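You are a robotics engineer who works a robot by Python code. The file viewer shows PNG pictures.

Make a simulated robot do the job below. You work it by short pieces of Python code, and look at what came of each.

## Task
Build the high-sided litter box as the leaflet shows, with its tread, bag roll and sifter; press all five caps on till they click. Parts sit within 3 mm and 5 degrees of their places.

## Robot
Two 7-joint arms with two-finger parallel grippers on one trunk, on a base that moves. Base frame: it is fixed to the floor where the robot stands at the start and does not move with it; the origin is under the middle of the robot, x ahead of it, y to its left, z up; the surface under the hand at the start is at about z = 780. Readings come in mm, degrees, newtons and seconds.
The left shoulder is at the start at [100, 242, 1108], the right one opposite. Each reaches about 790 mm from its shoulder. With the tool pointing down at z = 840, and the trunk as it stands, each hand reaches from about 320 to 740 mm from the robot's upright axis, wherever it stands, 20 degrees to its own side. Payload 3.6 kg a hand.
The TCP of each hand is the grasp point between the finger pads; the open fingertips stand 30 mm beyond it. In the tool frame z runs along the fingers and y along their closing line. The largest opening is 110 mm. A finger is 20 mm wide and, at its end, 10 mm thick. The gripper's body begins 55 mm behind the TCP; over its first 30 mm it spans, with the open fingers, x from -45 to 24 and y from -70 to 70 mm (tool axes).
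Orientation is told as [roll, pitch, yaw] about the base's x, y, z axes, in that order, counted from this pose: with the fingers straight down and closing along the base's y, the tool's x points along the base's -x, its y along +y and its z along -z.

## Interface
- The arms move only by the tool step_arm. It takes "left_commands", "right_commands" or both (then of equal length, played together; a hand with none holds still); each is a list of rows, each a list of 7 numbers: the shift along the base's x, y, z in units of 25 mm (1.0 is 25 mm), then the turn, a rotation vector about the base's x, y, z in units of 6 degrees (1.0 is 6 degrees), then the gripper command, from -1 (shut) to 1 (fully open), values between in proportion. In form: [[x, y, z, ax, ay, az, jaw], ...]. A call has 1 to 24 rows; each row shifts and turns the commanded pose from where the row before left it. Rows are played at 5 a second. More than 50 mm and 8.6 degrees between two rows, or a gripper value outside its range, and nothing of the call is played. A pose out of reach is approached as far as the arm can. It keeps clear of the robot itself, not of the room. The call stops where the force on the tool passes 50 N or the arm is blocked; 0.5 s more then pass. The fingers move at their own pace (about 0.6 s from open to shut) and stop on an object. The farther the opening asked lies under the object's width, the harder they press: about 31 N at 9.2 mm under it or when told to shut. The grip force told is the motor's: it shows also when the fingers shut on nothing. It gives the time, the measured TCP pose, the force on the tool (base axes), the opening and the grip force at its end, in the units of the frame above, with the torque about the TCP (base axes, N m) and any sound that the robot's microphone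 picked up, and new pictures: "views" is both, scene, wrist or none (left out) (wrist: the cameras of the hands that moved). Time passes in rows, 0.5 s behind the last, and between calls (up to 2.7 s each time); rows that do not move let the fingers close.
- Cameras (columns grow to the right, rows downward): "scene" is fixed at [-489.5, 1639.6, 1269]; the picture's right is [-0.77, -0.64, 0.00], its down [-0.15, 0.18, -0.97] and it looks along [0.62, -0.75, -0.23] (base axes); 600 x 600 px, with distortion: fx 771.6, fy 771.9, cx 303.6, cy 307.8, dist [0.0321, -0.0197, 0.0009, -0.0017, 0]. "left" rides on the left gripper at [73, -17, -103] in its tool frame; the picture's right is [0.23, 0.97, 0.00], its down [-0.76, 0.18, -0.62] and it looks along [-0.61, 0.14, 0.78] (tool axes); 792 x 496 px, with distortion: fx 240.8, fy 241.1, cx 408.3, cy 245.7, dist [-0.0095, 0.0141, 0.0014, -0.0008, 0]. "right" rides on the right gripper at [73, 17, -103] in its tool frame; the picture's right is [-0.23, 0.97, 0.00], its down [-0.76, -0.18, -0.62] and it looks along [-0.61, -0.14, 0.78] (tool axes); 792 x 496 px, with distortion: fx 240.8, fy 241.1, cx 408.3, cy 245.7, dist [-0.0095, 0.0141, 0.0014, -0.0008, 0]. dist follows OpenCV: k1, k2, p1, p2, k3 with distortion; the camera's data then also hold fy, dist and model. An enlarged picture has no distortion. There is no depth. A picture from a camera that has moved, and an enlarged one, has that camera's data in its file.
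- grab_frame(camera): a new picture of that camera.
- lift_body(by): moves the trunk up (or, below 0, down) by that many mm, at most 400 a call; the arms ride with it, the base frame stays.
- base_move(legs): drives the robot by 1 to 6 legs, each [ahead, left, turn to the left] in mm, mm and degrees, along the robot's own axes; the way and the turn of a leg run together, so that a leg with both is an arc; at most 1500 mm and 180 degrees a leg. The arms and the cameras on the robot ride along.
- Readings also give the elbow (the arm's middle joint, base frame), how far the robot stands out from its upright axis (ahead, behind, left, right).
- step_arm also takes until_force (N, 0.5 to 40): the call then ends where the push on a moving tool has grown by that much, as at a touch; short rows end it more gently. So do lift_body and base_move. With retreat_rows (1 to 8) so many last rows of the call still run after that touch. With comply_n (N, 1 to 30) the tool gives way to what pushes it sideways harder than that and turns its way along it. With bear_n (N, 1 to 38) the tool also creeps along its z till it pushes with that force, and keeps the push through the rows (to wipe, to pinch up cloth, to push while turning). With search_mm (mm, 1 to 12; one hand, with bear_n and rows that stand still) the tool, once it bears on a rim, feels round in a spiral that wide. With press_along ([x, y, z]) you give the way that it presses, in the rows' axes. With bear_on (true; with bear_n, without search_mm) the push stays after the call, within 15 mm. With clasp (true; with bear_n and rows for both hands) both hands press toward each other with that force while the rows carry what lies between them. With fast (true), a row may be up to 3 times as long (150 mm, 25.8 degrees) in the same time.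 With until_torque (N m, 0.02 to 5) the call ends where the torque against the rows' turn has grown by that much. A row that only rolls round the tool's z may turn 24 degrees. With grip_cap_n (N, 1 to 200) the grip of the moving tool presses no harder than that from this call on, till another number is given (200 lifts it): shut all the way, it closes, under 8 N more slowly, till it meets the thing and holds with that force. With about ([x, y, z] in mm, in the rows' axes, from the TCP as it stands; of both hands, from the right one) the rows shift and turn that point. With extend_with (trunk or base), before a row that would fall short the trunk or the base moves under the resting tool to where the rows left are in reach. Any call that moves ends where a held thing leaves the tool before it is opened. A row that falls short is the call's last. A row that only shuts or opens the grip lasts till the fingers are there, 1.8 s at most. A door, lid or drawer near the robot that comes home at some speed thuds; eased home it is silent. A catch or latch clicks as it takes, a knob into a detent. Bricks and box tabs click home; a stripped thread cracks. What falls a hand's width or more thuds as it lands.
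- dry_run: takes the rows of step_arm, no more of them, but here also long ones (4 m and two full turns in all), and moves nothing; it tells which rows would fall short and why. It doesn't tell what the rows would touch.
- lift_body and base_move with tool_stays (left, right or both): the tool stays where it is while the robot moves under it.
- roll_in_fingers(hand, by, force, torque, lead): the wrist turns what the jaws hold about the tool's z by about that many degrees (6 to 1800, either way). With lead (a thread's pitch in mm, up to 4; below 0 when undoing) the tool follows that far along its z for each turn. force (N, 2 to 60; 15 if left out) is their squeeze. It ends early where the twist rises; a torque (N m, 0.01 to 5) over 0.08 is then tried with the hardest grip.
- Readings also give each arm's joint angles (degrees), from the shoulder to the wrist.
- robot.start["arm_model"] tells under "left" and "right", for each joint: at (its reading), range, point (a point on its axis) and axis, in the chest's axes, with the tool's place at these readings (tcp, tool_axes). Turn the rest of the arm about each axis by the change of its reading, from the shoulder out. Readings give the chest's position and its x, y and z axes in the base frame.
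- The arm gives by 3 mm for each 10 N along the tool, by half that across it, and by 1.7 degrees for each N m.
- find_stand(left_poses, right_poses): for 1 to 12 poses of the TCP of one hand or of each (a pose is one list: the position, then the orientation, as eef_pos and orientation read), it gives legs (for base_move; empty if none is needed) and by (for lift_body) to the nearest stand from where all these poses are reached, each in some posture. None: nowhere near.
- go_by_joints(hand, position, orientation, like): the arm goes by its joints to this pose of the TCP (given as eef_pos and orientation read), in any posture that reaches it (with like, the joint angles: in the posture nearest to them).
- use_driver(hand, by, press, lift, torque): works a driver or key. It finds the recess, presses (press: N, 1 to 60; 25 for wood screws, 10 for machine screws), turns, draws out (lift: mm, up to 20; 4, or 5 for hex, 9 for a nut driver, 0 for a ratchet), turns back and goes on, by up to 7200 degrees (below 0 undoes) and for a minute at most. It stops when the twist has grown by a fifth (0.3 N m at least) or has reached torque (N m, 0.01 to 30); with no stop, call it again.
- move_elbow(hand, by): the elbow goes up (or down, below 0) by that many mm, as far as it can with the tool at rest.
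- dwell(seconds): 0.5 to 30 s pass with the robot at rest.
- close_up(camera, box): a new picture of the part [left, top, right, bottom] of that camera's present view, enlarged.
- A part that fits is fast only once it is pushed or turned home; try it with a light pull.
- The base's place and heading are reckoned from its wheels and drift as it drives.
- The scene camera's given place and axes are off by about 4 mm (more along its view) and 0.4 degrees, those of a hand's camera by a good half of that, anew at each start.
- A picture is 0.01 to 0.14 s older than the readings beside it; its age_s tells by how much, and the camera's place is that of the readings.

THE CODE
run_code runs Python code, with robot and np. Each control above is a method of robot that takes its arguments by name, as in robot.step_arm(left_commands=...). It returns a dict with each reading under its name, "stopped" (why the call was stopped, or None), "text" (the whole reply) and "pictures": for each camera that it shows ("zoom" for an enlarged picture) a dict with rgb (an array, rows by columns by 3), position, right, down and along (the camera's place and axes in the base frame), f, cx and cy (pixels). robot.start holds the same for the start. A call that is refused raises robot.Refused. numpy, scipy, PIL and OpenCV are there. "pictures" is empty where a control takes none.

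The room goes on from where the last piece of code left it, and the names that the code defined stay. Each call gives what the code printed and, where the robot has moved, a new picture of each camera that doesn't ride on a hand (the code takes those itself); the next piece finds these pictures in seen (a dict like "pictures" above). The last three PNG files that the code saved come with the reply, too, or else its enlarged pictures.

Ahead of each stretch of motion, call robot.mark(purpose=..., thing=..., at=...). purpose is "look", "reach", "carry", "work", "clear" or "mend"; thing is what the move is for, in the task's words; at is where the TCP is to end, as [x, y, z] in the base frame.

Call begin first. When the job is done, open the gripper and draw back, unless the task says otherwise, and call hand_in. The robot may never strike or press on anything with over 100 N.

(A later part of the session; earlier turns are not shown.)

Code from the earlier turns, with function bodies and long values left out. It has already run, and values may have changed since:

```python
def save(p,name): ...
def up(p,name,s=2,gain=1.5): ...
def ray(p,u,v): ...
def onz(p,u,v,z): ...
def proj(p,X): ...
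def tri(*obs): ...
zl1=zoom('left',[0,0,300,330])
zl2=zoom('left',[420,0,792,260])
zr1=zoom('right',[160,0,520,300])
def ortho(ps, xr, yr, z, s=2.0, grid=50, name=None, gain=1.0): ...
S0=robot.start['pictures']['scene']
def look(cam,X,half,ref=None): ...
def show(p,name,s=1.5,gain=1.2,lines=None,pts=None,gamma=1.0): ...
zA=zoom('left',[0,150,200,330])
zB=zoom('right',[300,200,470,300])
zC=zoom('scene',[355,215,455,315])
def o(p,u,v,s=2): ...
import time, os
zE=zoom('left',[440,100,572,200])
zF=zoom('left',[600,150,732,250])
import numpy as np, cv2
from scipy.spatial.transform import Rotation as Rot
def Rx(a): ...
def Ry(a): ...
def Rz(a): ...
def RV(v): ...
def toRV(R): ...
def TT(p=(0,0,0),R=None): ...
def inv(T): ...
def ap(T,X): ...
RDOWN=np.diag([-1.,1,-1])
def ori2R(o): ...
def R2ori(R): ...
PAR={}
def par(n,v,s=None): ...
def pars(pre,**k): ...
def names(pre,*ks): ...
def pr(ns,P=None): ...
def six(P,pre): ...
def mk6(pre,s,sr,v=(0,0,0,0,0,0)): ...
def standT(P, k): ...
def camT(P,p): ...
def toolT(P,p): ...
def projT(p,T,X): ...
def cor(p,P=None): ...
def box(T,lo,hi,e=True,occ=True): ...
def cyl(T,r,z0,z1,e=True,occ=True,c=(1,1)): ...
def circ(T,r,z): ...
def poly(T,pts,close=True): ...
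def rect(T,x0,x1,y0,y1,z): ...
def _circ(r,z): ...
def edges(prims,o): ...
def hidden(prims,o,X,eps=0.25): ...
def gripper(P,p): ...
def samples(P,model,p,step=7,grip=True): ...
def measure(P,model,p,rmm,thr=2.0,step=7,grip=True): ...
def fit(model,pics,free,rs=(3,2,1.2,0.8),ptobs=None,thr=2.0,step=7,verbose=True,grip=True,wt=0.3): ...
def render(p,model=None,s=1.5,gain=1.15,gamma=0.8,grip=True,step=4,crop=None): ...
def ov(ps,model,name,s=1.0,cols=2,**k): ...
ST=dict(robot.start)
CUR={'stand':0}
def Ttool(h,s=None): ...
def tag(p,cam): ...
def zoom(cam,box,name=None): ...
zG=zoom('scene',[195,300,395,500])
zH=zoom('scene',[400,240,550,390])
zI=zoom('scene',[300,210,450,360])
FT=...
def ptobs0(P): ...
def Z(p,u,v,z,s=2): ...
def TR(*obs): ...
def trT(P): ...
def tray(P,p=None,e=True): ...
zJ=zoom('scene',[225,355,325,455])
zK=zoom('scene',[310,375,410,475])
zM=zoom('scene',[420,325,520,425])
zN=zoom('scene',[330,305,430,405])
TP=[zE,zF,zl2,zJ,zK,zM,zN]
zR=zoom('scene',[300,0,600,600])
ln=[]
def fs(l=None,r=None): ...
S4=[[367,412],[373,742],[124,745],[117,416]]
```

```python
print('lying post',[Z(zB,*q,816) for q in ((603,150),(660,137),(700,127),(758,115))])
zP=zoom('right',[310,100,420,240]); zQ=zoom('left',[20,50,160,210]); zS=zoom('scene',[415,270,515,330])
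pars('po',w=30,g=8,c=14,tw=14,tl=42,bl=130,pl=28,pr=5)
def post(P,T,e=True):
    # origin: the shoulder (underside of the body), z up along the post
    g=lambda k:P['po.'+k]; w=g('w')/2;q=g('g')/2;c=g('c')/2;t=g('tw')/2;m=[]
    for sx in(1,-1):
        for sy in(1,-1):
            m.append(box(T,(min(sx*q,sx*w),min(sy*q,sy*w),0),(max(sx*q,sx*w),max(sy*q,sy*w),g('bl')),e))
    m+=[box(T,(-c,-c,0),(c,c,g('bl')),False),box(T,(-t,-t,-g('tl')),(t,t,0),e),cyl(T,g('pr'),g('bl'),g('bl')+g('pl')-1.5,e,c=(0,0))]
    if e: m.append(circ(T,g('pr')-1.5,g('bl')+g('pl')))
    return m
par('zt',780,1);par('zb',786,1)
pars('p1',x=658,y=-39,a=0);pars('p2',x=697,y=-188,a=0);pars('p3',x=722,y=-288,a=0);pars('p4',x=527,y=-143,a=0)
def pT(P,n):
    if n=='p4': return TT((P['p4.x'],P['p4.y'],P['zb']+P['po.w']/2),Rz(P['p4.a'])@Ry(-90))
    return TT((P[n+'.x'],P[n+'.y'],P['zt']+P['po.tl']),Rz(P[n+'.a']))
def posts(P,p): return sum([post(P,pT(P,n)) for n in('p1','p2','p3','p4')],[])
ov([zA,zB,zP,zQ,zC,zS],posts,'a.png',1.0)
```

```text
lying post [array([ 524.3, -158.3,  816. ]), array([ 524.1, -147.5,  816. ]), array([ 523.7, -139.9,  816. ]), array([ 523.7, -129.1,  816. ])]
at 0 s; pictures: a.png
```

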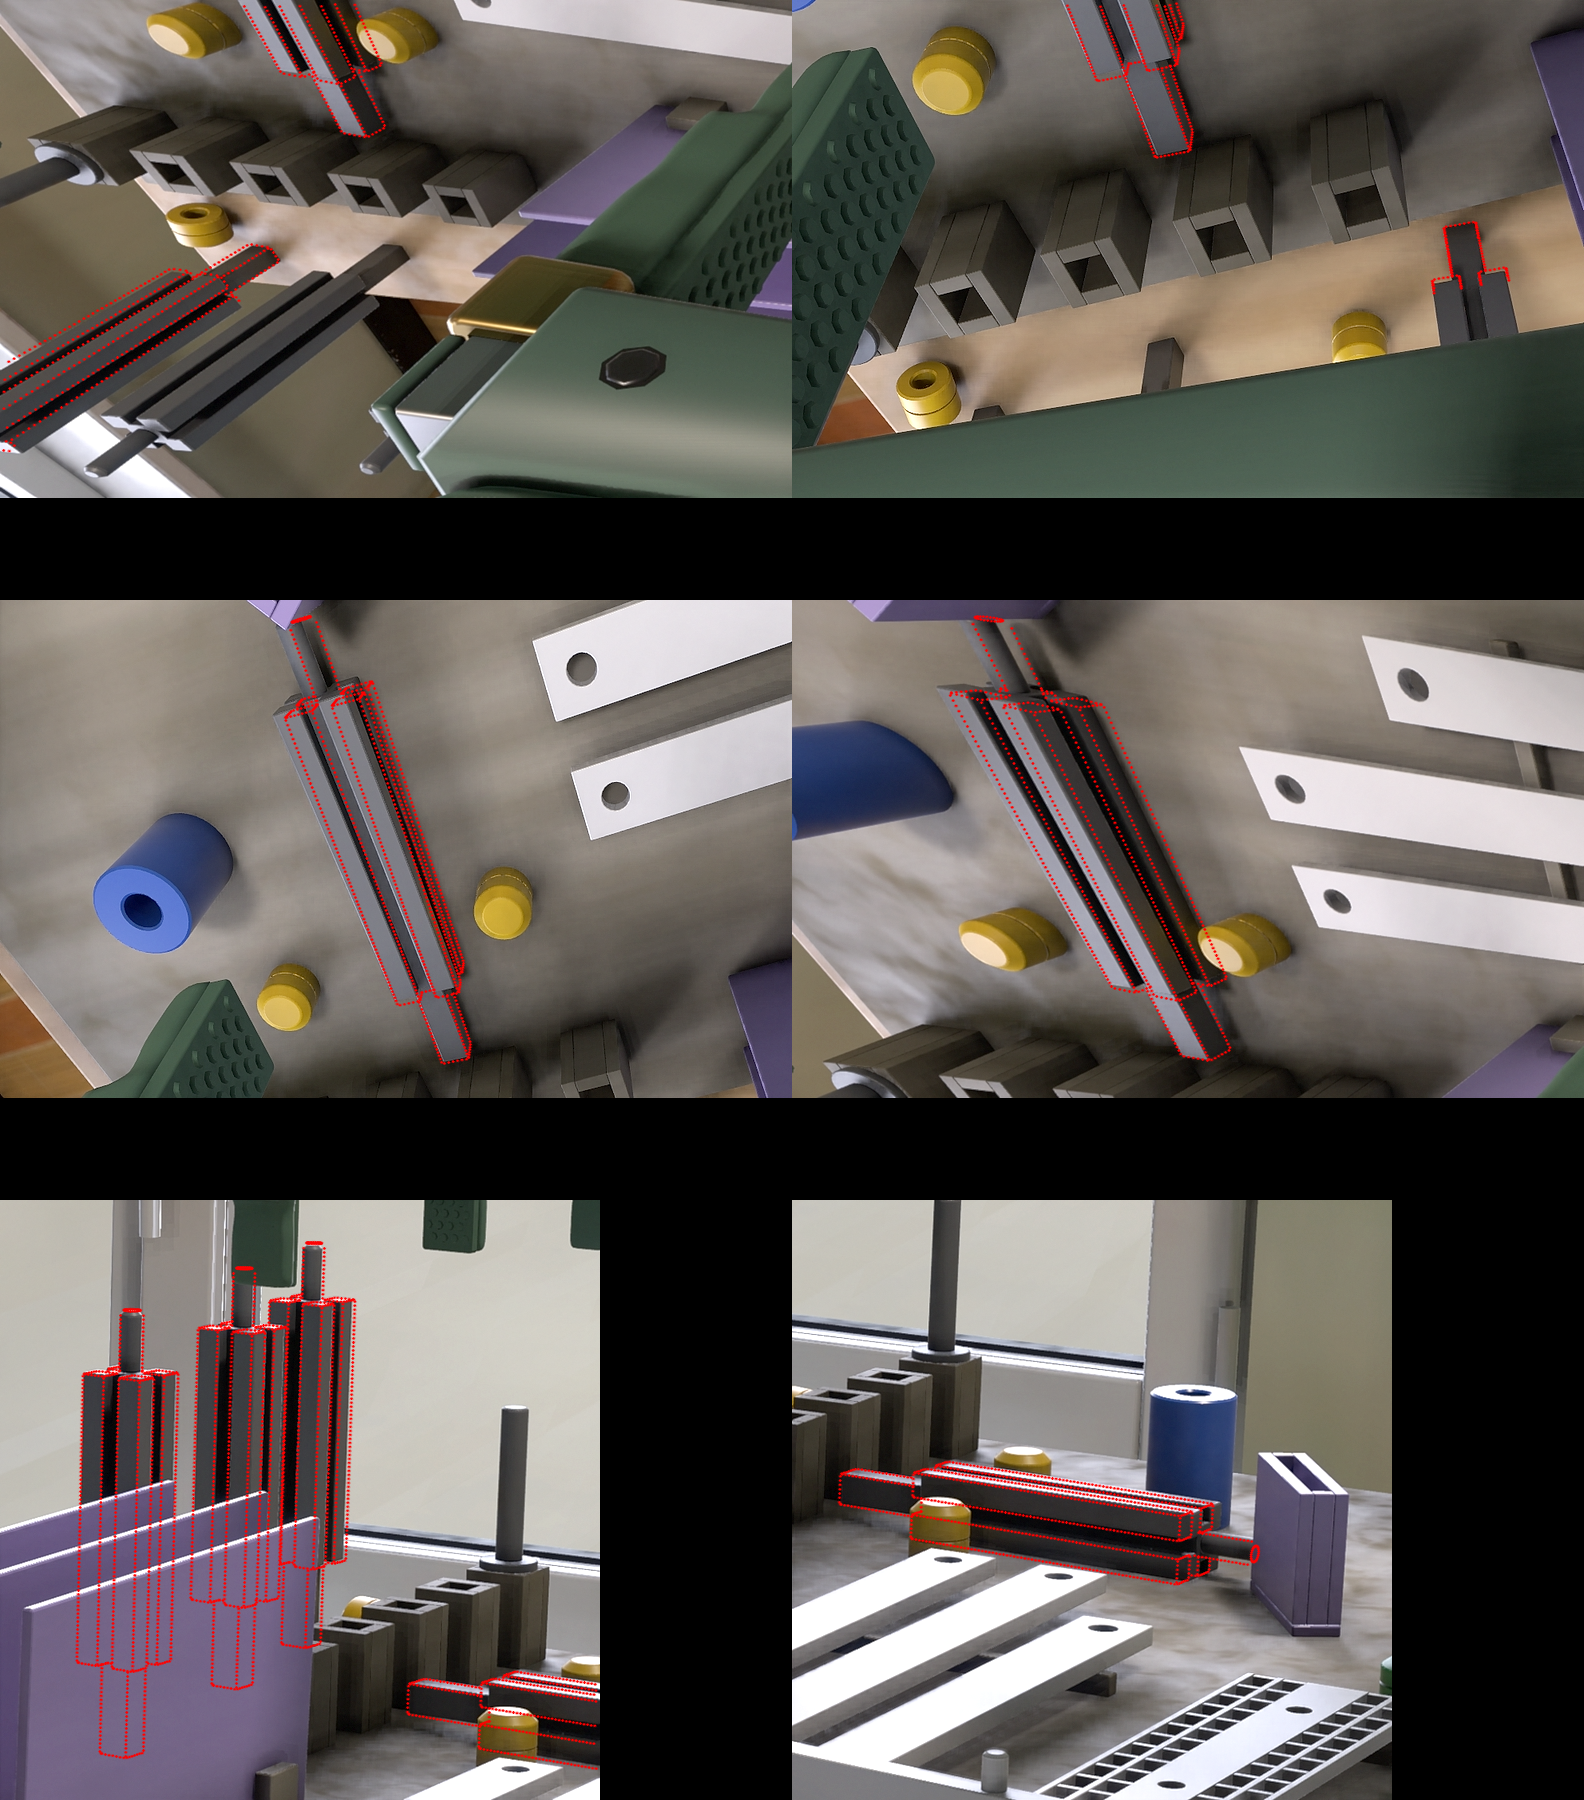

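```python
def gripper(P,p):
    if p['cam']=='scene': return []
    T=toolT(P,p);w=p['open']/2
    g=[box(T,(-45,-63,-130),(21,63,-55),e=False)]
    for s in(1,-1):
        g+=[box(T,(-11,min(s*(w-.5),s*(w+11)),-56),(11,max(s*(w-.5),s*(w+11)),31),e=False),
            box(T,(-12.5,min(s*(w+3),s*(w+16)),-56),(12.5,max(s*(w+3),s*(w+16)),4),e=False),
            box(T,(-15,min(s*(w-3),s*(w+18)),-56),(15,max(s*(w-3),s*(w+18)),-44),e=False)]
    return g
print('rail holes',TR(o(zP,615,793-600,1),o(zQ,1336-792,900-600,1),o(zS,947-792,1559-1200,1)),TR(o(zP,581,669-600,1),o(zQ,1290-792,789-600,1),o(zS,1058-792,1576-1200,1)),TR(o(zQ,1412-792,685-600,1),o(zS,1103-792,1628-1200,1)))
print('roll top',TR(o(zP,141,910-600,1),o(zS,1192-792,1393-1200,1)))
print('holder top',TR(o(zr1,416,36,1),o(zH,797,472)),TR(o(zr1,447,57,1),o(zH,862,472)),TR(o(zr1,358,158,1),o(zH,806,418)),TR(o(zr1,383,178,1),o(zH,742,418)))
print('holder top b',TR(o(zr1,416,36,1),o(zH,862,472)),TR(o(zr1,447,57,1),o(zH,797,472)))
print('spindle top',Z(zC,1030,414,833+80), 'collar',TR(o(zA,135,326),o(zC,1018,720)))
print('panel near-left top corner',TR(o(zl1,537,371,1),o(zI,477,586)),'right',TR(o(zl1,284,342,1),o(zI,862,463),o(zr1,661,358,1)))
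print('panel2',TR(o(zl1,572,406,1),o(zI,265,590)),TR(o(zl1,259,373,1),o(zI,793,430),o(zr1,616,417,1)))
print('panel3',[ (Z(zI,128,571,z),Z(zI,668,415,z)) for z in (914,916,918)], Z(zI,118,1005,786))
print('rails left ends',[Z(zl1,*q,804,1) for q in ((580,166),(584,222),(579,268))])
print('tread',TR(o(zl1,571,60,1),o(zM,196*2,186*2)),TR(o(zl1,310,10,1),o(zH,730,710)),[Z(zH,*q,806) for q in((730,710),(972,748),(796,759),(626,859))], Z(zl1,571,60,806,1))
print('green cap',[Z(zH,962,692,z) for z in (806,810,814)],Z(zH,962,772,786))
print('capC',Z(zB,1135,624,780),'capD',TR(o(zA,390,427),o(zB,262,762)))
```

```text
rail holes (array([457.8, -40. , 803.9]), [0.9, 0.5, 0.5]) (array([408.7, -44.5, 803.5]), [0.4, 0.5, 0.1]) (array([353.4,  20.6, 803.5]), [0.3, 0.3])
roll top (array([ 446.5, -233.3,  846. ]), [0.6, 0.6])
holder top (array([311.7, -83.1, 847.2]), [9.7, 9.7]) (array([308. , -76.9, 847.4]), [8.8, 8.8]) (array([ 351.5, -148.5,  846.3]), [0.3, 0.3]) (array([ 366.9, -136.6,  846.1]), [0.2, 0.2])
holder top b (array([303.1, -87.7, 846.6]), [0.1, 0.1]) (array([316.5, -72.6, 847.3]), [0.7, 0.7])
spindle top [ 601.6 -278.4  913. ] collar (array([ 608. , -290.7,  836.5]), [0.2, 0.2])
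panel near-left top corner (array([494.3, 265.4, 916.7]), [0.6, 0.6]) right (array([514.1,  34.5, 915. ]), [1.2, 0.5, 1.3])
panel2 (array([535.3, 307.3, 915.9]), [0.6, 0.6]) (array([562.1,  -1.1, 914.8]), [0.6, 0.5, 0.3])
panel3 [(array([588.1, 303. , 914. ]), array([611.5,  -3.5, 914. ])), (array([582. , 310.6, 916. ]), array([605.2,   5.8, 916. ])), (array([576. , 318.1, 918. ]), array([599. ,  15.1, 918. ]))] [590.4 303.8 786. ]
rails left ends [array([332.2, 270.9, 804. ]), array([381.3, 284.6, 804. ]), array([431.2, 289. , 804. ])]
tread (array([260.5, 249.3, 789.9]), [2.0, 2.0]) (array([275.3,  50.7, 805.1]), [0.1, 0.1]) [array([273.8,  53.7, 806. ]), array([203.3,  47.4, 806. ]), array([235.9,  89.7, 806. ]), array([226.1, 208.8, 806. ])] [259.  249.5 806. ]
green cap [array([231.5,  -7.9, 806. ]), array([225.3,   6.4, 810. ]), array([219.1,  20.7, 814. ])] [224.4   4.7 786. ]
capC [692.7 -91.6 780. ] capD (array([ 680.1, -302.6,  791.1]), [0.0, 0.0])
at 0 s; pictures: none, as the robot has not moved
```

```python
def mid(a,b): return (a[0]+b[0])/2,(a[1]+b[1])/2,np.degrees(np.arctan2(b[0]-a[0],-(b[1]-a[1]))),np.hypot(a[0]-b[0],a[1]-b[1])
def P2(P,n,z): return TT((P[n+'.x'],P[n+'.y'],z),Rz(P[n+'.a']))
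pars('pa',L=310,S=230,H=130,t=5)
for n,a,b in (('n1',(496,265.4),(515.5,34.5)),('n2',(536,307.3),(562.1,-1.1)),('n3',(583,310.6),(608,2))):
    x,y,an,l=mid(a,b);print(n,x,y,an,l);pars(n,x=x,y=y,a=an)
pars('ra',L=330,S=250,w=30,t=8,e=15,hr=5.75,z=804)
for n,a,b in (('r1',(332.2,270.9),(353.4,20.6)),('r2',(381.3,284.6),(408.7,-44.5)),('r3',(431.2,289),(457.8,-40))):
    x,y,an,l=mid(a,b);print(n,x,y,an,l);pars(n,x=x,y=y,a=an)
def panel(P,T,L,e=True): return [box(T,(-P['pa.t']/2,-L/2,0),(P['pa.t']/2,L/2,P['pa.H']),e)]
def rail(P,T,L,e=True):   # origin on the top face
    w=P['ra.w']/2;l=L/2+P['ra.e']
    return [box(T,(-w,-l,-P['ra.t']),(w,l,0),e)]+([circ(T@TT((0,s*L/2,0)),P['ra.hr'],0) for s in(1,-1)] if e else [])
pars('ca',r=12,h=26,c=3.5,hr=5.5)
def cap(P,T,e=True,k='ca'):
    r=P[k+'.r'];h=P[k+'.h'];c=P[k+'.c']
    return [cyl(T,r,0,h-c,e,c=(1,0)),cyl(T,r-c,h-c,h,False)]+([circ(T,r-c,h)] if e else [])
pars('cA',x=496.1,y=-98.4);pars('cB',x=520.8,y=-214.5);pars('cC',x=704,y=-93);pars('cD',x=680.1,y=-302.6,a=-25)
pars('gc',r=16,h=22,c=3,x=225,y=5)
pars('ro',x=446.5,y=-233.3,r=18,h=60,hr=7.5)
pars('ho',x=334.5,y=-111.3,a=-51.5,l=80,w=20,h=61,t=5)
pars('td',x=231,y=149,a=4.7,l=200,w=70,z=806,t=8,hs=120,hr=5.75)
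pars('rk',x=589.8,y=-74.3,a=4.8,d=55,w=30,h=15,z=833)
pars('sp',r=6,top=915,cr=14,ct=3)
def roll(P,T,e=True): return [cyl(T,P['ro.r'],0,P['ro.h'],e)]+([circ(T,P['ro.hr'],P['ro.h'])] if e else [])
def holder(P,T,e=True):
    l=P['ho.l']/2;w=P['ho.w']/2;t=P['ho.t'];return [box(T,(-l,-w,0),(l,w,P['ho.h']),e)]+([rect(T,-l+t,l-t,-w+t,w-t,P['ho.h'])] if e else [])
def tread(P,T,e=True):
    w=P['td.w']/2;l=P['td.l']/2
    return [box(T,(-w,-l,-P['td.t']),(w,l,0),e)]+([circ(T@TT((0,s*P['td.hs']/2,0)),P['td.hr'],0) for s in(1,-1)] if e else [])
def spindle(P,T,e=True):  # origin under the collar
    return [cyl(T,P['sp.cr'],0,P['sp.ct'],e),cyl(T,P['sp.r'],P['sp.ct'],P['sp.top']-833,e,c=(0,1))]
def rkT(P,i): return P2(P,'rk',0)@TT((0,-i*P['rk.d'],0))
def cDT(P): return TT((P['cD.x'],P['cD.y'],P['zt']+P['ca.r']),Rz(P['cD.a'])@Ry(90))
GONE=set()
def parts(P,p=None):
    m=[];zb=P['zb']
    def add(n,f):
        if n not in GONE: m.extend(f())
    for n in('p1','p2','p3','p4'): add(n,lambda:post(P,pT(P,n)))
    for n,l in(('n1','S'),('n2','L'),('n3','L')): add(n,lambda:panel(P,P2(P,n,zb),P['pa.'+l]))
    for n,l in(('r1','S'),('r2','L'),('r3','L')): add(n,lambda:rail(P,P2(P,n,P['ra.z']),P['ra.'+l]))
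    for n,z in(('cA',zb),('cB',zb),('cC',P['zt'])): add(n,lambda:cap(P,TT((P[n+'.x'],P[n+'.y'],z))))
    add('cD',lambda:cap(P,cDT(P))+[circ(cDT(P),P['ca.hr'],0)])
    add('gc',lambda:cap(P,TT((P['gc.x'],P['gc.y'],zb)),k='gc'))
    add('ro',lambda:roll(P,TT((P['ro.x'],P['ro.y'],zb))))
    add('ho',lambda:holder(P,P2(P,'ho',zb))); add('td',lambda:tread(P,P2(P,'td',P['td.z'])))
    w=P['rk.w']/2;h=P['rk.h']/2
    for i in range(5):
        m.append(box(rkT(P,i),(-w,-w,zb),(w,w,P['rk.z'])))
        if i<4: m.append(rect(rkT(P,i),-h,h,-h,h,P['rk.z']))
    add('sp',lambda:spindle(P,rkT(P,4)@TT((0,0,P['rk.z']))))
    return m
def world(P,p=None): return parts(P,p)+tray(P,p)
zU=zoom('right',[430,0,790,230]); zV=zoom('left',[180,0,420,150]); zW=zoom('scene',[305,255,415,345]); zX=zoom('scene',[440,290,540,370])
PP=[zA,zB,zP,zQ,zC,zS,zr1,zl1,zU,zV,zW,zX,zH]
pars('tr',sx=74.3,sy=219.6,sH=811,sw=30.5,sh=15)
fr=[n for k in('p1','p2','p3','p4','n1','n2','n3','r1','r2','r3','cA','cB','cC','cD','ro','ho','td','rk') for n in names(k,'x','y','a') if n in PAR]
t0=time.time(); fit(world,PP,fr,rs=(3.5,2),verbose=False,step=9); print(time.time()-t0)
ov([zl1,zr1,zA,zU,zV,zB],world,'a.png',1.0); ov([zW,zX,zS,zC],world,'b.png',1.0)
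```

```text
n1 505.75 149.95 4.827296797135147 231.7219454432402
n2 549.05 153.1 4.8374348135891045 309.5024555637645
n3 595.5 156.3 4.631475275340288 309.6109817173803
r1 342.79999999999995 145.75 4.8413038674444095 251.19619821963866
r2 395.0 120.05000000000001 4.759319220821905 330.2386561261416
r3 444.5 124.5 4.622370241684242 330.0735675572947
15.289120197296143
at 0 s; pictures: a.png, b.png
```

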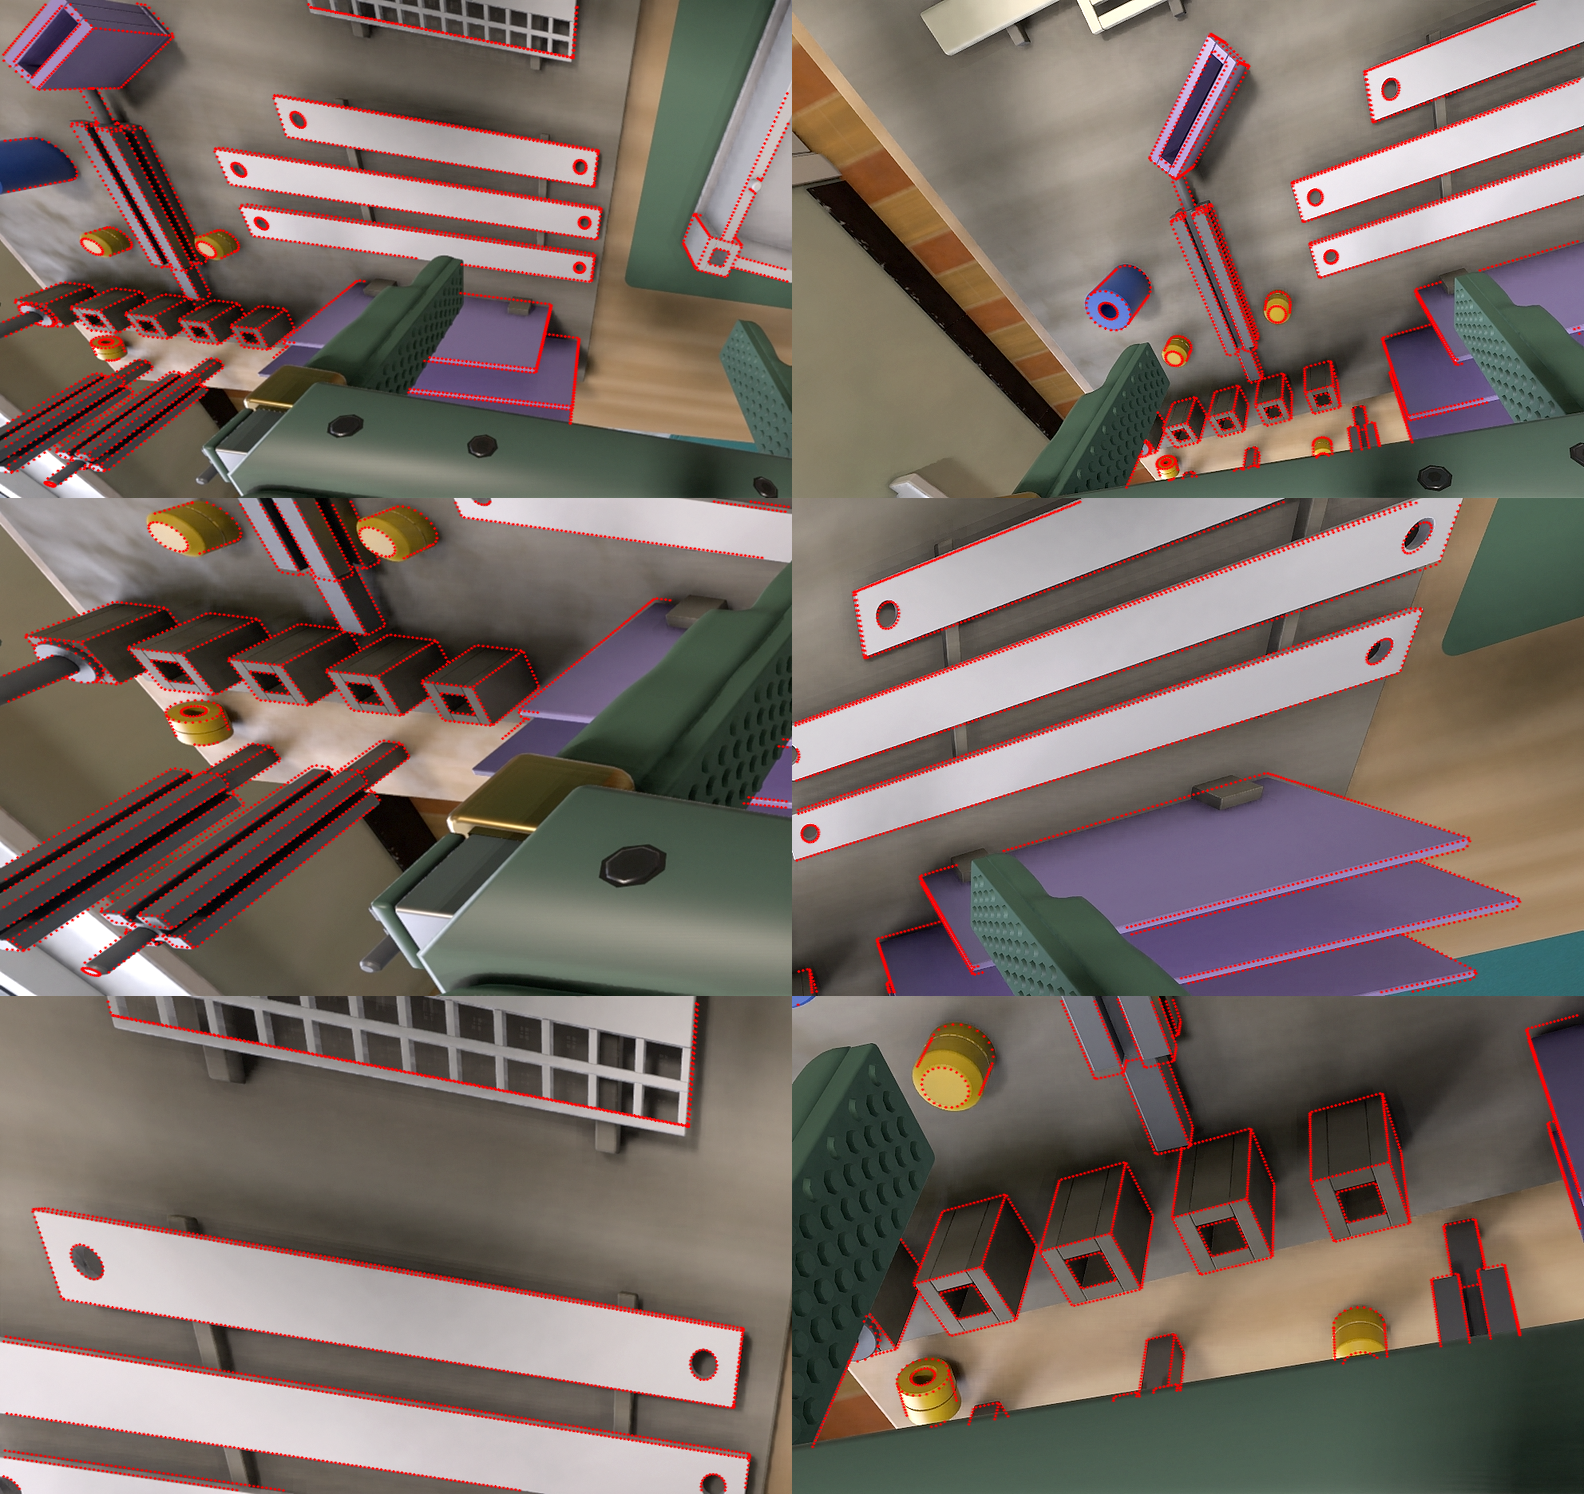

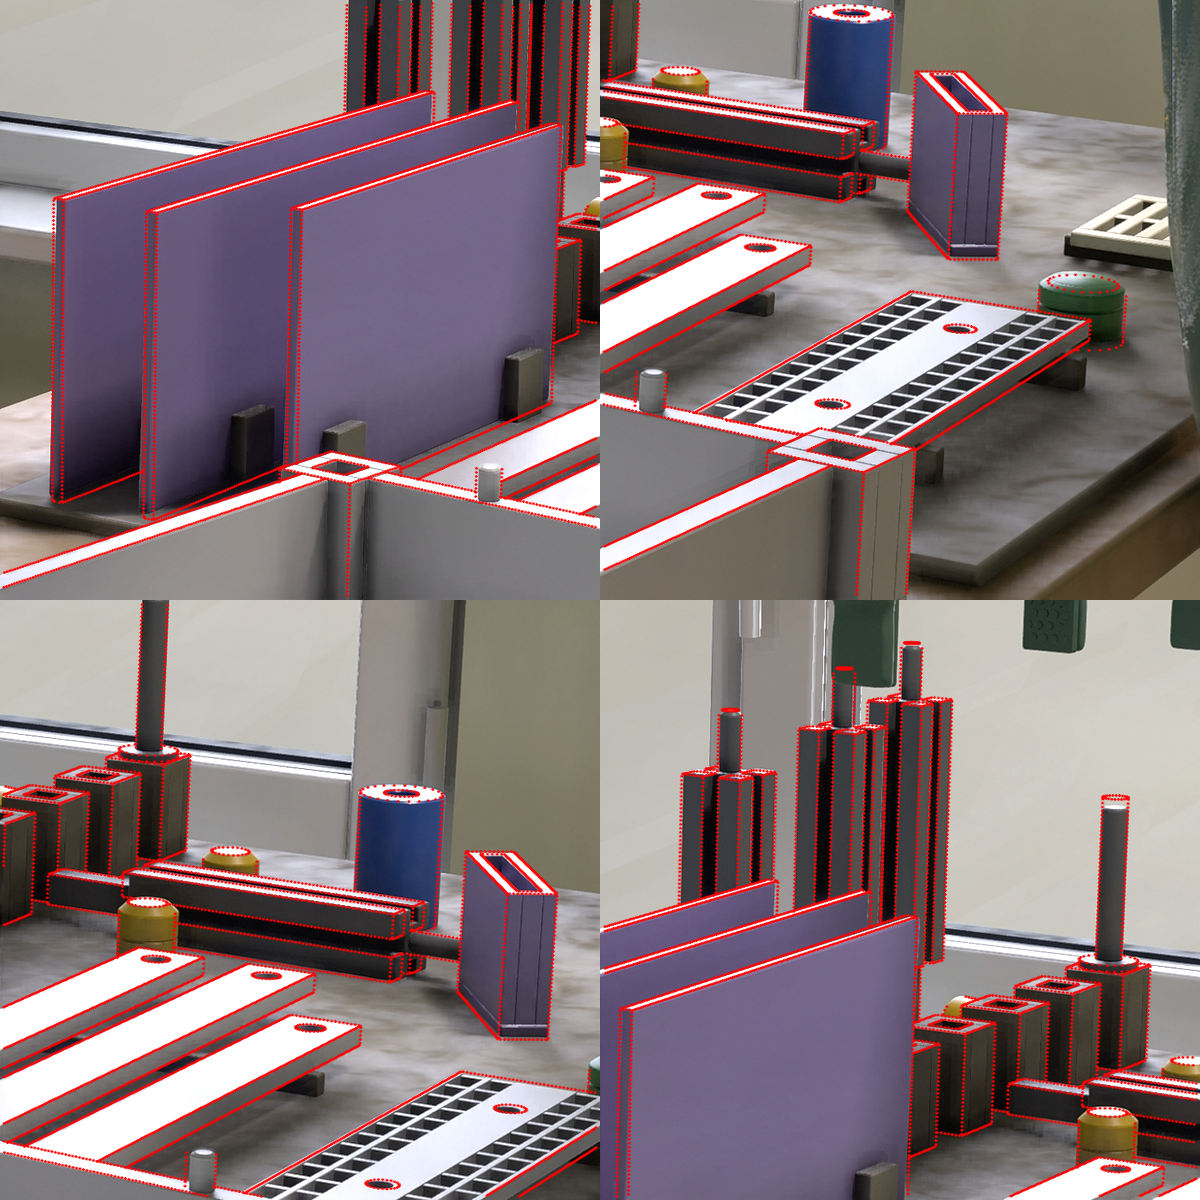

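```python
pars('sp',top=911,cr=13); pars('td',w=72); 
def ptF(P):
    r=[]
    for h,x,(p,u,v) in FT: r+=list((projT(p,camT(P,p),ap(Ttool(h,robot.start),x))-[u,v])/2.)
    return np.array(r)
fr2=fr+names('po','w','g','tw','tl','bl','pl','pr')+names('pa')+names('ra')+names('ca')+names('ro','r','h','hr')+names('ho','l','w','h','t')+names('td','l','w','z','t','hs','hr')+names('rk','d','w','h','z')+names('sp')+['zt','zb']+[n for n in names('tr') if n!='tr.ye']+names('cleft')+names('cright')+names('cscene')+names('gc','x','y','r')
t0=time.time(); fit(world,PP+TP,fr2,rs=(2,1.2),ptobs=ptF,step=12); print(time.time()-t0)
```

```text
p1.x 659.76(0.99), p1.y -40.29(1.31), p1.a 2.07(0.67), p2.x 698.27(1.13), p2.y -189.10(1.47), p2.a 4.84(0.54), p3.x 724.15(1.27), p3.y -289.57(1.66), p3.a 2.12(0.51), p4.x 526.15(0.96), p4.y -144.91(1.32), p4.a 1.52(0.11), n1.x 505.85(0.81), n1.y 148.75(1.17), n1.a 4.90(0.11), n2.x 550.63(0.86), n2.y 152.01(1.18), n2.a 4.76(0.11), n3.x 595.48(0.91), n3.y 156.22(1.21), n3.a 4.84(0.12), r1.x 343.00(0.72), r1.y 145.00(1.13), r1.a 4.78(0.09), r2.x 395.38(0.74), r2.y 119.22(1.14), r2.a 4.79(0.08), r3.x 445.29(0.77), r3.y 123.34(1.16), r3.a 4.79(0.09), cA.x 497.10(0.86), cA.y -100.16(1.29), cB.x 521.46(0.94), cB.y -216.32(1.40), cC.x 706.29(1.25), cC.y -95.86(1.41), cD.x 679.59(1.21), cD.y -303.30(1.59), cD.a -9.65(1.47), ro.x 447.14(0.90), ro.y -234.48(1.41), ho.x 335.42(0.77), ho.y -113.05(1.29), ho.a -51.32(0.18), td.x 229.47(0.74), td.y 151.47(1.18), td.a 4.78(0.10), rk.x 592.46(0.94), rk.y -75.39(1.29), rk.a 4.82(0.09), po.w 29.61(0.08), po.g 7.32(0.10), po.tw 13.50(0.15), po.tl 43.40(0.46), po.bl 129.59(0.42), po.pl 27.13(0.19), po.pr 4.89(0.13), pa.L 310.70(0.63), pa.S 230.69(0.61), pa.H 128.71(0.25), pa.t 4.02(0.16), ra.L 330.62(0.61), ra.S 250.36(0.50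), ra.w 29.83(0.08), ra.t 7.73(0.07), ra.e 14.96(0.14), ra.hr 5.72(0.05), ra.z 803.49(0.51), ca.r 12.76(0.09), ca.h 25.72(0.13), ca.c 3.98(0.12), ca.hr 5.53(0.22), ro.r 18.71(0.10), ro.h 59.69(0.18), ro.hr 7.47(0.19), ho.l 78.66(0.50), ho.w 19.73(0.17), ho.h 59.59(0.18), ho.t 5.61(0.15), td.l 189.28(0.87), td.w 71.28(0.21), td.z 806.37(0.52), td.t 6.09(0.19), td.hs 119.59(0.57), td.hr 4.58(0.14), rk.d 55.11(0.12), rk.w 29.71(0.12), rk.h 16.12(0.25), rk.z 832.62(0.49), sp.r 6.29(0.12), sp.top 911.04(0.26), sp.cr 13.60(0.15), sp.ct 3.99(0.16), zt 779.78(0.59), zb 786.82(0.53), tr.x 245.33(1.02), tr.y 578.72(1.27), tr.a -1.03(0.08), tr.A 330.04(0.61), tr.B 250.38(0.46), tr.H 858.79(0.46), tr.w 31.71(0.11), tr.h 15.15(0.26), tr.t 10.77(0.10), tr.zb 785.87(0.60), tr.sx 71.95(0.74), tr.sy 219.09(0.87), tr.sH 809.64(0.67), tr.sw 30.84(0.38), tr.sh 15.13(0.86), tr.hx -62.52(0.62), tr.hy 217.92(0.79), tr.hl 89.75(0.52), tr.hw 29.18(0.34), tr.hH 800.96(0.66), tr.ht 3.57(0.23), tr.px 59.66(0.26), cleft.x 1.52(1.22), cleft.y 1.22(0.56), cleft.z 0.72(0.60), cleft.rx -0.06(0.04), cleft.ry -0.16(0.05), cleft.rz -0.07(0.06), cright.x 0.89(1.12), cright.y 1.83(0.90), cright.z 2.54(0.72), cright.rx -0.19(0.08), cright.ry 0.03(0.07), cright.rz -0.17(0.07), cscene.x -0.53(2.46), cscene.y 4.43(0.61), cscene.z 0.10(3.11), cscene.rx -0.17(0.01), cscene.ry -0.34(0.08), cscene.rz -0.18(0.03), gc.x 225.96(0.81), gc.y 3.68(1.47), gc.r 15.77(0.23)
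  med|res| mm: ['0.15/766/807', '0.13/681/710', '0.16/701/720', '0.11/713/767', '0.10/1201/1239', '0.08/1366/1398', '0.25/897/930', '0.31/1225/1294', '0.08/661/702', '0.06/563/566', '0.06/998/1059', '0.06/1132/1155', '0.10/1399/1434', '0.19/239/243', '0.17/211/212', '0.25/299/306', '0.04/435/438', '0.09/387/389', '0.07/626/649', '0.06/632/672']
51.33540940284729
at 0 s; pictures: none, as the robot has not moved
```

```python
lib2=r'''
from scipy.ndimage import gaussian_filter1d
def RT(yaw,tilt=0,roll=0): return Rz(yaw)@Ry(-tilt)@RDOWN@Rz(roll)
def jaw(w): return float(np.clip(w/55.-1,-1,1))
def sh(T,d=(0,0,0),t=(0,0,0)):
    T=T.copy();T[:3,3]+=np.asarray(d,float)+T[:3,:3]@np.asarray(t,float);return T
def W2R(T): return inv(standT(PAR,CUR['stand']))@T
def R2W(T): return standT(PAR,CUR['stand'])@T
def dense(T0,j0,wps,v,w,blend):
    # wps: list of (T, jaw or None)
    Ps=[T0[:3,3]];Q=[Rot.from_matrix(T0[:3,:3]).as_quat()];J=[j0];Tp=T0;jp=j0
    for T,j in wps:
        j=jp if j is None else j
        rv=toRV(T[:3,:3]@Tp[:3,:3].T);n=max(1,int(np.ceil(20*max(np.linalg.norm(T[:3,3]-Tp[:3,3])/v,np.linalg.norm(rv)/w))))
        for k in range(1,n+1):
            Ps.append(Tp[:3,3]+(T[:3,3]-Tp[:3,3])*k/n);q=Rot.from_matrix(RV(rv*k/n)@Tp[:3,:3]).as_quat();Q.append(q if q@Q[-1]>0 else -q);J.append(jp+(j-jp)*k/n)
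        Tp=T;jp=j
    A=np.c_[np.array(Ps),np.array(Q)]
    if blend>0 and len(wps)>1 and len(A)>6:
        m=len(A)-1;E=np.r_[2*A[0]-A[:0:-1],A,2*A[-1]-A[-2::-1]];A=gaussian_filter1d(E,blend*20,axis=0,mode='nearest')[m:2*m+1]
        A[0]=E[m];A[-1]=E[2*m]
    return A,np.array(J)
def prof(n):
    v=np.ones(n)
    if n>=4: v[0]=.55;v[-1]=.4;v[-2]=.8
    return np.cumsum(v)/v.sum()
def sample(A,J,n):
    out=[]
    for s in prof(n):
        x=s*(len(A)-1);i=min(int(x),len(A)-2);f=x-i;a=A[i]*(1-f)+A[i+1]*f
        out.append((TT(a[:3],Rot.from_quat(a[3:]).as_matrix()),J[i]*(1-f)+J[i+1]*f))
    return out
def torows(T0,seq):
    rows=[];Tp=T0
    for T,j in seq:
        rows.append([*map(float,(T[:3,3]-Tp[:3,3])/25),*map(float,toRV(T[:3,:3]@Tp[:3,:3].T)/6),float(np.clip(j,-1,1))]);Tp=T
    return rows
def norm_wps(w): return [(x,None) if isinstance(x,np.ndarray) else (x[0],None if x[1] is None else jaw(x[1])) for x in w]
def plan(left=None,right=None,v=45,w=8,blend=0.5,n=None):
    D={h:dense(CMD[h],JAW[h],[(W2R(T),j) for T,j in norm_wps(x)],v,w,blend) for h,x in(('left',left),('right',right)) if x is not None}
    N=max((len(A)-1)/20 for A,J in D.values());N=int(np.ceil(N+(1.25 if N>2.7 else 0)));N=max(N,n or 1)
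    return {h:sample(A,J,N) for h,(A,J) in D.items()}
def brief(r,hs=('left','right')):
    s='t %.1f stop %s'%(r.get('t',0),r.get('stopped'))
    for h in hs:
        if h+'_eef_pos' in r: s+='\n %s pos %s ori %s F %s M %s open %s grip %s elbow %s'%(h[0].upper(),r[h+'_eef_pos'],r[h+'_orientation'],r[h+'_contact_force'],r[h+'_wrist_torque'],r[h+'_opening'],r[h+'_finger_force'],np.round(r[h+'_elbow']).astype(int).tolist())
    known=('t:','left_','right_','trunk travel','robot x','stands out','chest ')
    ex=[l for l in r['text'].split('\n') if l.strip() and not l.startswith(known)]
    if ex: s+='\n  '+' | '.join(ex)
    print(s)
def upd(r):
    for k,v in r.items():
        if k not in('pictures','text'): ST[k]=v
    LOG.append(r['text'])
def play(seq,hold=0,quiet=False,**k):
    hs=list(seq);N=len(seq[hs[0]]);seq={h:seq[h]+[seq[h][-1]]*hold for h in hs};N+=hold
    nc=-(-N//24);cuts=np.round(np.linspace(0,N,nc+1)).astype(int)
    for a,b in zip(cuts[:-1],cuts[1:]):
        r=robot.step_arm(**{h+'_commands':torows(CMD[h],seq[h][a:b]) for h in hs},**k);upd(r)
        bad=False
        for h in hs:
            CMD[h],JAW[h]=seq[h][b-1];E=Ttool(h);ep=np.linalg.norm(E[:3,3]-CMD[h][:3,3]);er=np.linalg.norm(toRV(E[:3,:3]@CMD[h][:3,:3].T))
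            if r['stopped'] or ep>8 or er>3 or 'bear_n' in k or 'comply_n' in k:
                print('  (%s off its aim by %.1f mm %.1f deg; aim reset)'%(h,ep,er));CMD[h]=E;bad=True
        if bad: break
    if not quiet or bad: brief(r,hs)
    return r
def move(left=None,right=None,v=45,w=8,blend=0.5,n=None,**k): return play(plan(left,right,v,w,blend,n),**k)
def grip(left=None,right=None,n=1,**k):
    return play({h:[(CMD[h],jaw(x))]*n for h,x in(('left',left),('right',right)) if x is not None},**k)
def dry(left=None,right=None,full=False):
    k={h+'_commands':torows(CMD[h],[(W2R(T),JAW[h] if j is None else j) for T,j in norm_wps(x)]) for h,x in(('left',left),('right',right)) if x is not None}
    r=robot.dry_run(**k);print('dry:',r['text'].replace('\n',' | '));return r
def here(h): return R2W(CMD[h])
def mark(p,t,T): robot.mark(purpose=p,thing=t,at=[round(float(x),1) for x in (W2R(T)[:3,3] if np.ndim(T)==2 else T)])
def frame(cam): return tag(robot.grab_frame(camera=cam)['pictures'][cam],cam)
def look(cam,X,half,ref=None):
    p=ref if ref is not None else (S0 if cam=='scene' else frame(cam))
    T=camT(PAR,p);c=projT(p,T,X);d=(np.asarray(X,float)-T[:3,3])@T[:3,2]
    H,W=p['rgb'].shape[:2];h=max(half*p['f']/d,H/12.5);w=h*W/H
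    w=min(w,W/2);h=min(h,H/2);u=np.clip(c[0],w,W-w);v=np.clip(c[1],h,H-h)
    return zoom(cam,[u-w,v-h,u+w,v+h])
'''
open('lib2.py','w').write(lib2); exec(lib2)
CMD={h:Ttool(h) for h in('left','right')}; JAW={'left':1.,'right':1.}; LOG=[]
def postgrasp(n,tilt=30): return TT((PAR[n+'.x'],PAR[n+'.y'],931),RT(PAR[n+'.a'],tilt))
def sock(sx,sy): return ap(trT(PAR),(sx*PAR['tr.B']/2,sy*PAR['tr.A']/2,PAR['tr.H']))
for tilt in (20,30):
    GL=postgrasp('p1',tilt);GR=postgrasp('p3',tilt)
    dry([sh(GL,(-150,60,130)),sh(GL,t=(0,0,-90)),GL,sh(GL,(0,0,60)),sh(GL,(-150,100,110))],[sh(GR,(-150,20,130)),sh(GR,t=(0,0,-90)),GR,sh(GR,(0,0,60)),sh(GR,(-200,100,110))])
for B in ((-150,580,0),(-220,580,0)):
    a=TT(sock(1,1)-B+[0,0,108+44],RT(-1,30));b=TT(sock(1,-1)-B+[0,0,108+44],RT(-1,30))
    dry([sh(a,(0,0,30)),a,sh(a,(0,0,-44))],[sh(b,(0,0,30)),b,sh(b,(0,0,-44))])
```

```text
dry: left hand would fall short: row 1, 2, 3, 4, 5 (row 1: joint 2 at its end (1 is at the shoulder); short by 101.0 mm and 6.0 degrees; another posture of the arm reaches the last pose; with extend_with the robot looks for a place from which the rows are in reach) | right hand would fall short: row 2, 3, 4 (row 2: joint 7 at its end (1 is at the shoulder); short by 21.0 mm and 0.0 degrees; another posture of the arm reaches the last pose; with extend_with the robot looks for a place from which the rows are in reach)
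dry: left hand would fall short: row 1, 2, 3, 4, 5 (row 1: joint 2 at its end (1 is at the shoulder); short by 97.0 mm and 9.0 degrees; another posture of the arm reaches the last pose; with extend_with the robot looks for a place from which the rows are in reach)
dry: every row is in reach
dry: every row is in reach
at 0 s; pictures: scene
```

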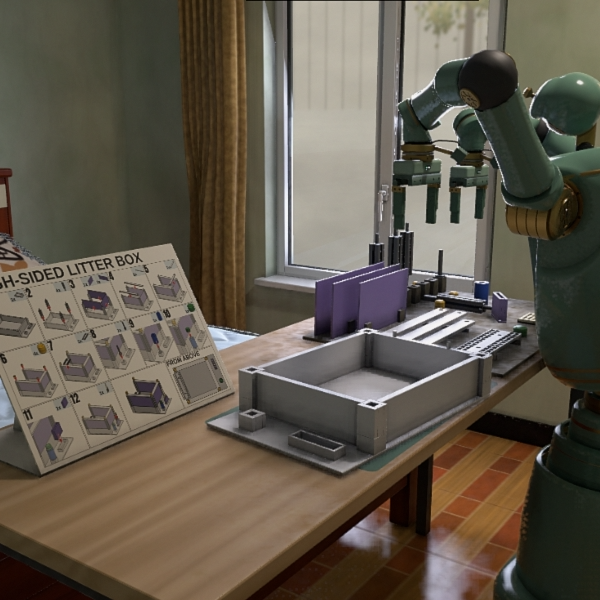

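```python
lib3=r'''
AM=robot.start['arm_model']
def _pre(h):
    m=AM[h];ax=np.array(m['axis'],float);ax/=np.linalg.norm(ax,axis=1)[:,None]
    R=np.array(m['tool_axes'],float).T;U,_,Vt=np.linalg.svd(R)
    return np.array(m['at']),ax,np.array(m['point'],float),TT(m['tcp'],U@Vt),np.array(m['range'],float)
KIN={h:_pre(h) for h in('left','right')}
def chestT(s=None):
    s=s or ST;R=np.array(s['chest axes'],float).T;U,_,Vt=np.linalg.svd(R);return TT(s['chest position'],U@Vt)
def fk(h,q,C):
    at,ax,pt,T0,rg=KIN[h];R=C[:3,:3].copy();t=C[:3,3].copy();A=[];Pp=[]
    for i in range(7):
        a=R@ax[i];p=R@pt[i]+t;A.append(a);Pp.append(p);Ri=cv2.Rodrigues(a*np.radians(q[i]-at[i]))[0];R=Ri@R;t=Ri@(t-p)+p
    return TT(t,R)@T0,np.array(A),np.array(Pp)
def ik(h,T,C,q0,it=40,ns=0.0):
    rg=KIN[h][4];q=np.array(q0,float);mid_=rg.mean(1);hw=(rg[:,1]-rg[:,0])/2
    for k in range(it):
        F,A,Pp=fk(h,q,C);e=np.r_[T[:3,3]-F[:3,3],150*cv2.Rodrigues(T[:3,:3]@F[:3,:3].T)[0].ravel()]
        if np.linalg.norm(e)<0.2 and (ns==0 or k>it//2): break
        J=np.r_[np.cross(A,F[:3,3]-Pp).T,150*A.T];u=(q-mid_)/hw;Wi=1/(1+30*u**16)
        Ji=(Wi[:,None]*J.T)@np.linalg.inv((J*Wi)@J.T+25*np.eye(6));dq=np.degrees(Ji@e)
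        if ns and k<=it//2: dq+=(np.eye(7)-Ji@J)@(-ns*u**5)
        q=np.clip(q+dq*min(1,20/np.abs(dq).max()),rg[:,0],rg[:,1])
    F,A,Pp=fk(h,q,C);e=np.r_[T[:3,3]-F[:3,3],150*cv2.Rodrigues(T[:3,:3]@F[:3,:3].T)[0].ravel()]
    return q,np.linalg.norm(e),np.minimum(q-rg[:,0],rg[:,1]-q),Pp
def sols(h,T,C,n=30,show=6):
    rg=KIN[h][4];rs=np.random.RandomState(0);out=[]
    for i in range(n):
        q,e,m,Pp=ik(h,T,C,rs.uniform(rg[:,0],rg[:,1])*0.8,60,ns=15)
        if e<1 and not any(np.abs(q-x[0]).max()<25 for x in out): out.append((q,np.delete(m,3).min(),Pp[3]))
    out.sort(key=lambda x:-x[1])
    for q,m,el in out[:show]: print('   ',q.round().astype(int),'margin %.0f'%m,'elbow',el.round().astype(int))
    return out
def Cat(x=0,y=0,a=0,dz=0,C=None):
    b=robot.start['robot x, y, heading']
    return TT((x,y,dz),Rz(a))@inv(TT((b[0],b[1],0),Rz(b[2])))@chestT(robot.start)
def follow(h,q,T0,wps,Cs,verbose=True):
    out=[];Tp=T0;Cp=Cs[0] if isinstance(Cs,list) else Cs
    for i,T in enumerate(wps):
        C=Cs[i+1] if isinstance(Cs,list) else Cs
        a=inv(Cp)@Tp;b=inv(C)@T;rv=toRV(b[:3,:3]@a[:3,:3].T);n=int(max(np.linalg.norm(b[:3,3]-a[:3,3])/25,np.linalg.norm(rv)/6))+1;worst=99;we=0;lo=1e9
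        for k in range(1,n+1):
            q,e,m,Pp=ik(h,C@TT(a[:3,3]+(b[:3,3]-a[:3,3])*k/n,RV(rv*k/n)@a[:3,:3]),C,q,12,ns=10);worst=min(worst,m.min());we=max(we,e);lo=min(lo,Pp[3][2])
        if verbose: print('  wp',i,q.round().astype(int),'minmargin %.0f err %.1f'%(worst,we),'elbow',Pp[3].round().astype(int),'low %.0f'%lo)
        Tp=T;Cp=C
    return q
'''
open('lib3.py','w').write(lib3); exec(lib3)
C0=chestT()
for h in('left','right'): print(fk(h,ST[h+'_joint angles'],C0)[0][:3,3],ST[h+'_eef_pos'])
GL=postgrasp('p1',30);GR=postgrasp('p3',30)
print('L p1');sols('left',GL,C0);print('R p3');sols('right',GR,C0)
print('L start');sols('left',Ttool('left'),C0)
print('L p4');sols('left',TT((430,-145,818),RT(0,0)),C0)
print('L panel');sols('left',TT((550,150,915),RT(95,0)),C0);sols('left',TT((550,150,915),RT(-85,0)),C0);
```

```text
[ 336.02  291.78 1090.83] [337.3, 291.5, 1090.0]
[ 406.55  -58.92 1063.62] [407.8, -59.2, 1061.5]
L p1
    [  92   -4  -73   61   77 -104   95] margin 19 elbow [ 405  195 1056]
    [ 113   -5 -111   61 -121   77 -128] margin 18 elbow [ 405  191 1154]
    [  78  -11  -47   61  159  116 -170] margin 2 elbow [ 382  160 1000]
R p3
    [  76   27  -37   67   72 -102   48] margin 50 elbow [ 366 -366 1000]
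    [  69    9   -3   67   48 -114   36] margin 32 elbow [ 373 -286  961]
    [ 72  -8  24  67 126 113 123] margin 15 elbow [ 381 -211  973]
    [ 118   34 -123   67  -99   55 -162] margin 10 elbow [ 367 -394 1165]
    [123 -19 132  67 -85 -53 -36] margin 4 elbow [ 391 -161 1192]
    [-66 144  66  67 106 -60  49] margin 0 elbow [ 366 -401 1149]
L start
    [ 152   71 -105  132 -103  129 -163] margin 9 elbow [ 190  528 1200]
    [  12  125   26  132  162 -100   79] margin 2 elbow [ 128  491 1297]
L p4
    [  86  -14  -90   73  108 -107  121] margin 9 elbow [ 384  141 1023]
    [  95  -14 -100   73 -124   95 -121] margin 9 elbow [ 391  137 1062]
    [  61  -20  -60   72  158  143 -166] margin 3 elbow [321 111 929]
    [  56  -23  -54   72   87 -150  127] margin 0 elbow [302  99 917]
L panel
    [ 111   32 -101   92 -114   99  -56] margin 46 elbow [ 379  381 1140]
    [  82   27  -60   92  126 -142 -154] margin 18 elbow [ 374  363 1017]
    [ 109   32 -100   92 -116  101  123] margin 47 elbow [ 379  382 1135]
    [  99   32  -85   92  124 -114   12] margin 40 elbow [ 379  383 1091]
at 0 s; pictures: none, as the robot has not moved
```

```python
PL=sh(GL,t=(0,0,-90));PR=sh(GR,t=(0,0,-90))
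for via in ([560,330,1040],[600,250,1000],[500,400,1000],[640,200,1050]):
    print(via); dry([TT(via,RT(0,20)),sh(PL,(-20,40,20)),PL,GL])
q0=np.array(ST['left_joint angles']); q1,e,m,_=ik('left',sh(PL,(-30,30,30)),C0,[95,0,-80,80,90,-105,95],60,ns=15); print(q1,e,m)
for s in np.linspace(0,1,9):
    F,A,Pp=fk('left',q0+(q1-q0)*s,C0); print(F[:3,3].round(),F[:3,2],Pp[3].round())
```

```text
[560, 330, 1040]
dry: left hand would fall short: row 2, 3, 4 (row 2: joint 2 at its end (1 is at the shoulder); short by 136.0 mm and 4.0 degrees; another posture of the arm reaches the last pose; with extend_with the robot looks for a place from which the rows are in reach)
[600, 250, 1000]
dry: left hand would fall short: row 2, 3, 4 (row 2: joint 2 at its end (1 is at the shoulder); short by 147.0 mm and 6.0 degrees; another posture of the arm reaches the last pose; with extend_with the robot looks for a place from which the rows are in reach)
[500, 400, 1000]
dry: left hand would fall short: row 2, 3, 4 (row 2: joint 1, 2 at its end (1 is at the shoulder); short by 129.0 mm and 3.0 degrees; another posture of the arm reaches the last pose; with extend_with the robot looks for a place from which the rows are in reach)
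[640, 200, 1050]
dry: left hand would fall short: row 2, 3, 4 (row 2: joint 2 at its end (1 is at the shoulder); short by 194.0 mm and 9.0 degrees; another posture of the arm reaches the last pose; with extend_with the robot looks for a place from which the rows are in reach)
[ 116.44    8.63  -89.73   86.5   107.52 -106.49  113.89] 0.0185248044983955 [53.56 31.63 57.27 57.5  56.48 57.51 58.11]
[ 336.  292. 1091.] [-0.  0. -1.] [ 107.  461. 1332.]
[ 366.  344. 1094.] [ 0.15 -0.19 -0.97] [  82.  516. 1259.]
[ 399.  373. 1071.] [ 0.24 -0.35 -0.91] [  93.  548. 1177.]
[ 443.  363. 1036.] [ 0.26 -0.47 -0.84] [ 138.  553. 1105.]
[ 494.  312. 1008.] [ 0.22 -0.53 -0.81] [ 208.  532. 1059.]
[537. 232. 996.] [ 0.17 -0.52 -0.84] [ 286.  487. 1048.]
[564. 140. 999.] [ 0.17 -0.41 -0.9 ] [ 353.  423. 1072.]
[ 578.   56. 1014.] [ 0.27 -0.21 -0.94] [ 395.  345. 1121.]
[ 585.  -12. 1039.] [ 0.5   0.02 -0.87] [ 404.  260. 1181.]
at 0 s; pictures: scene
```

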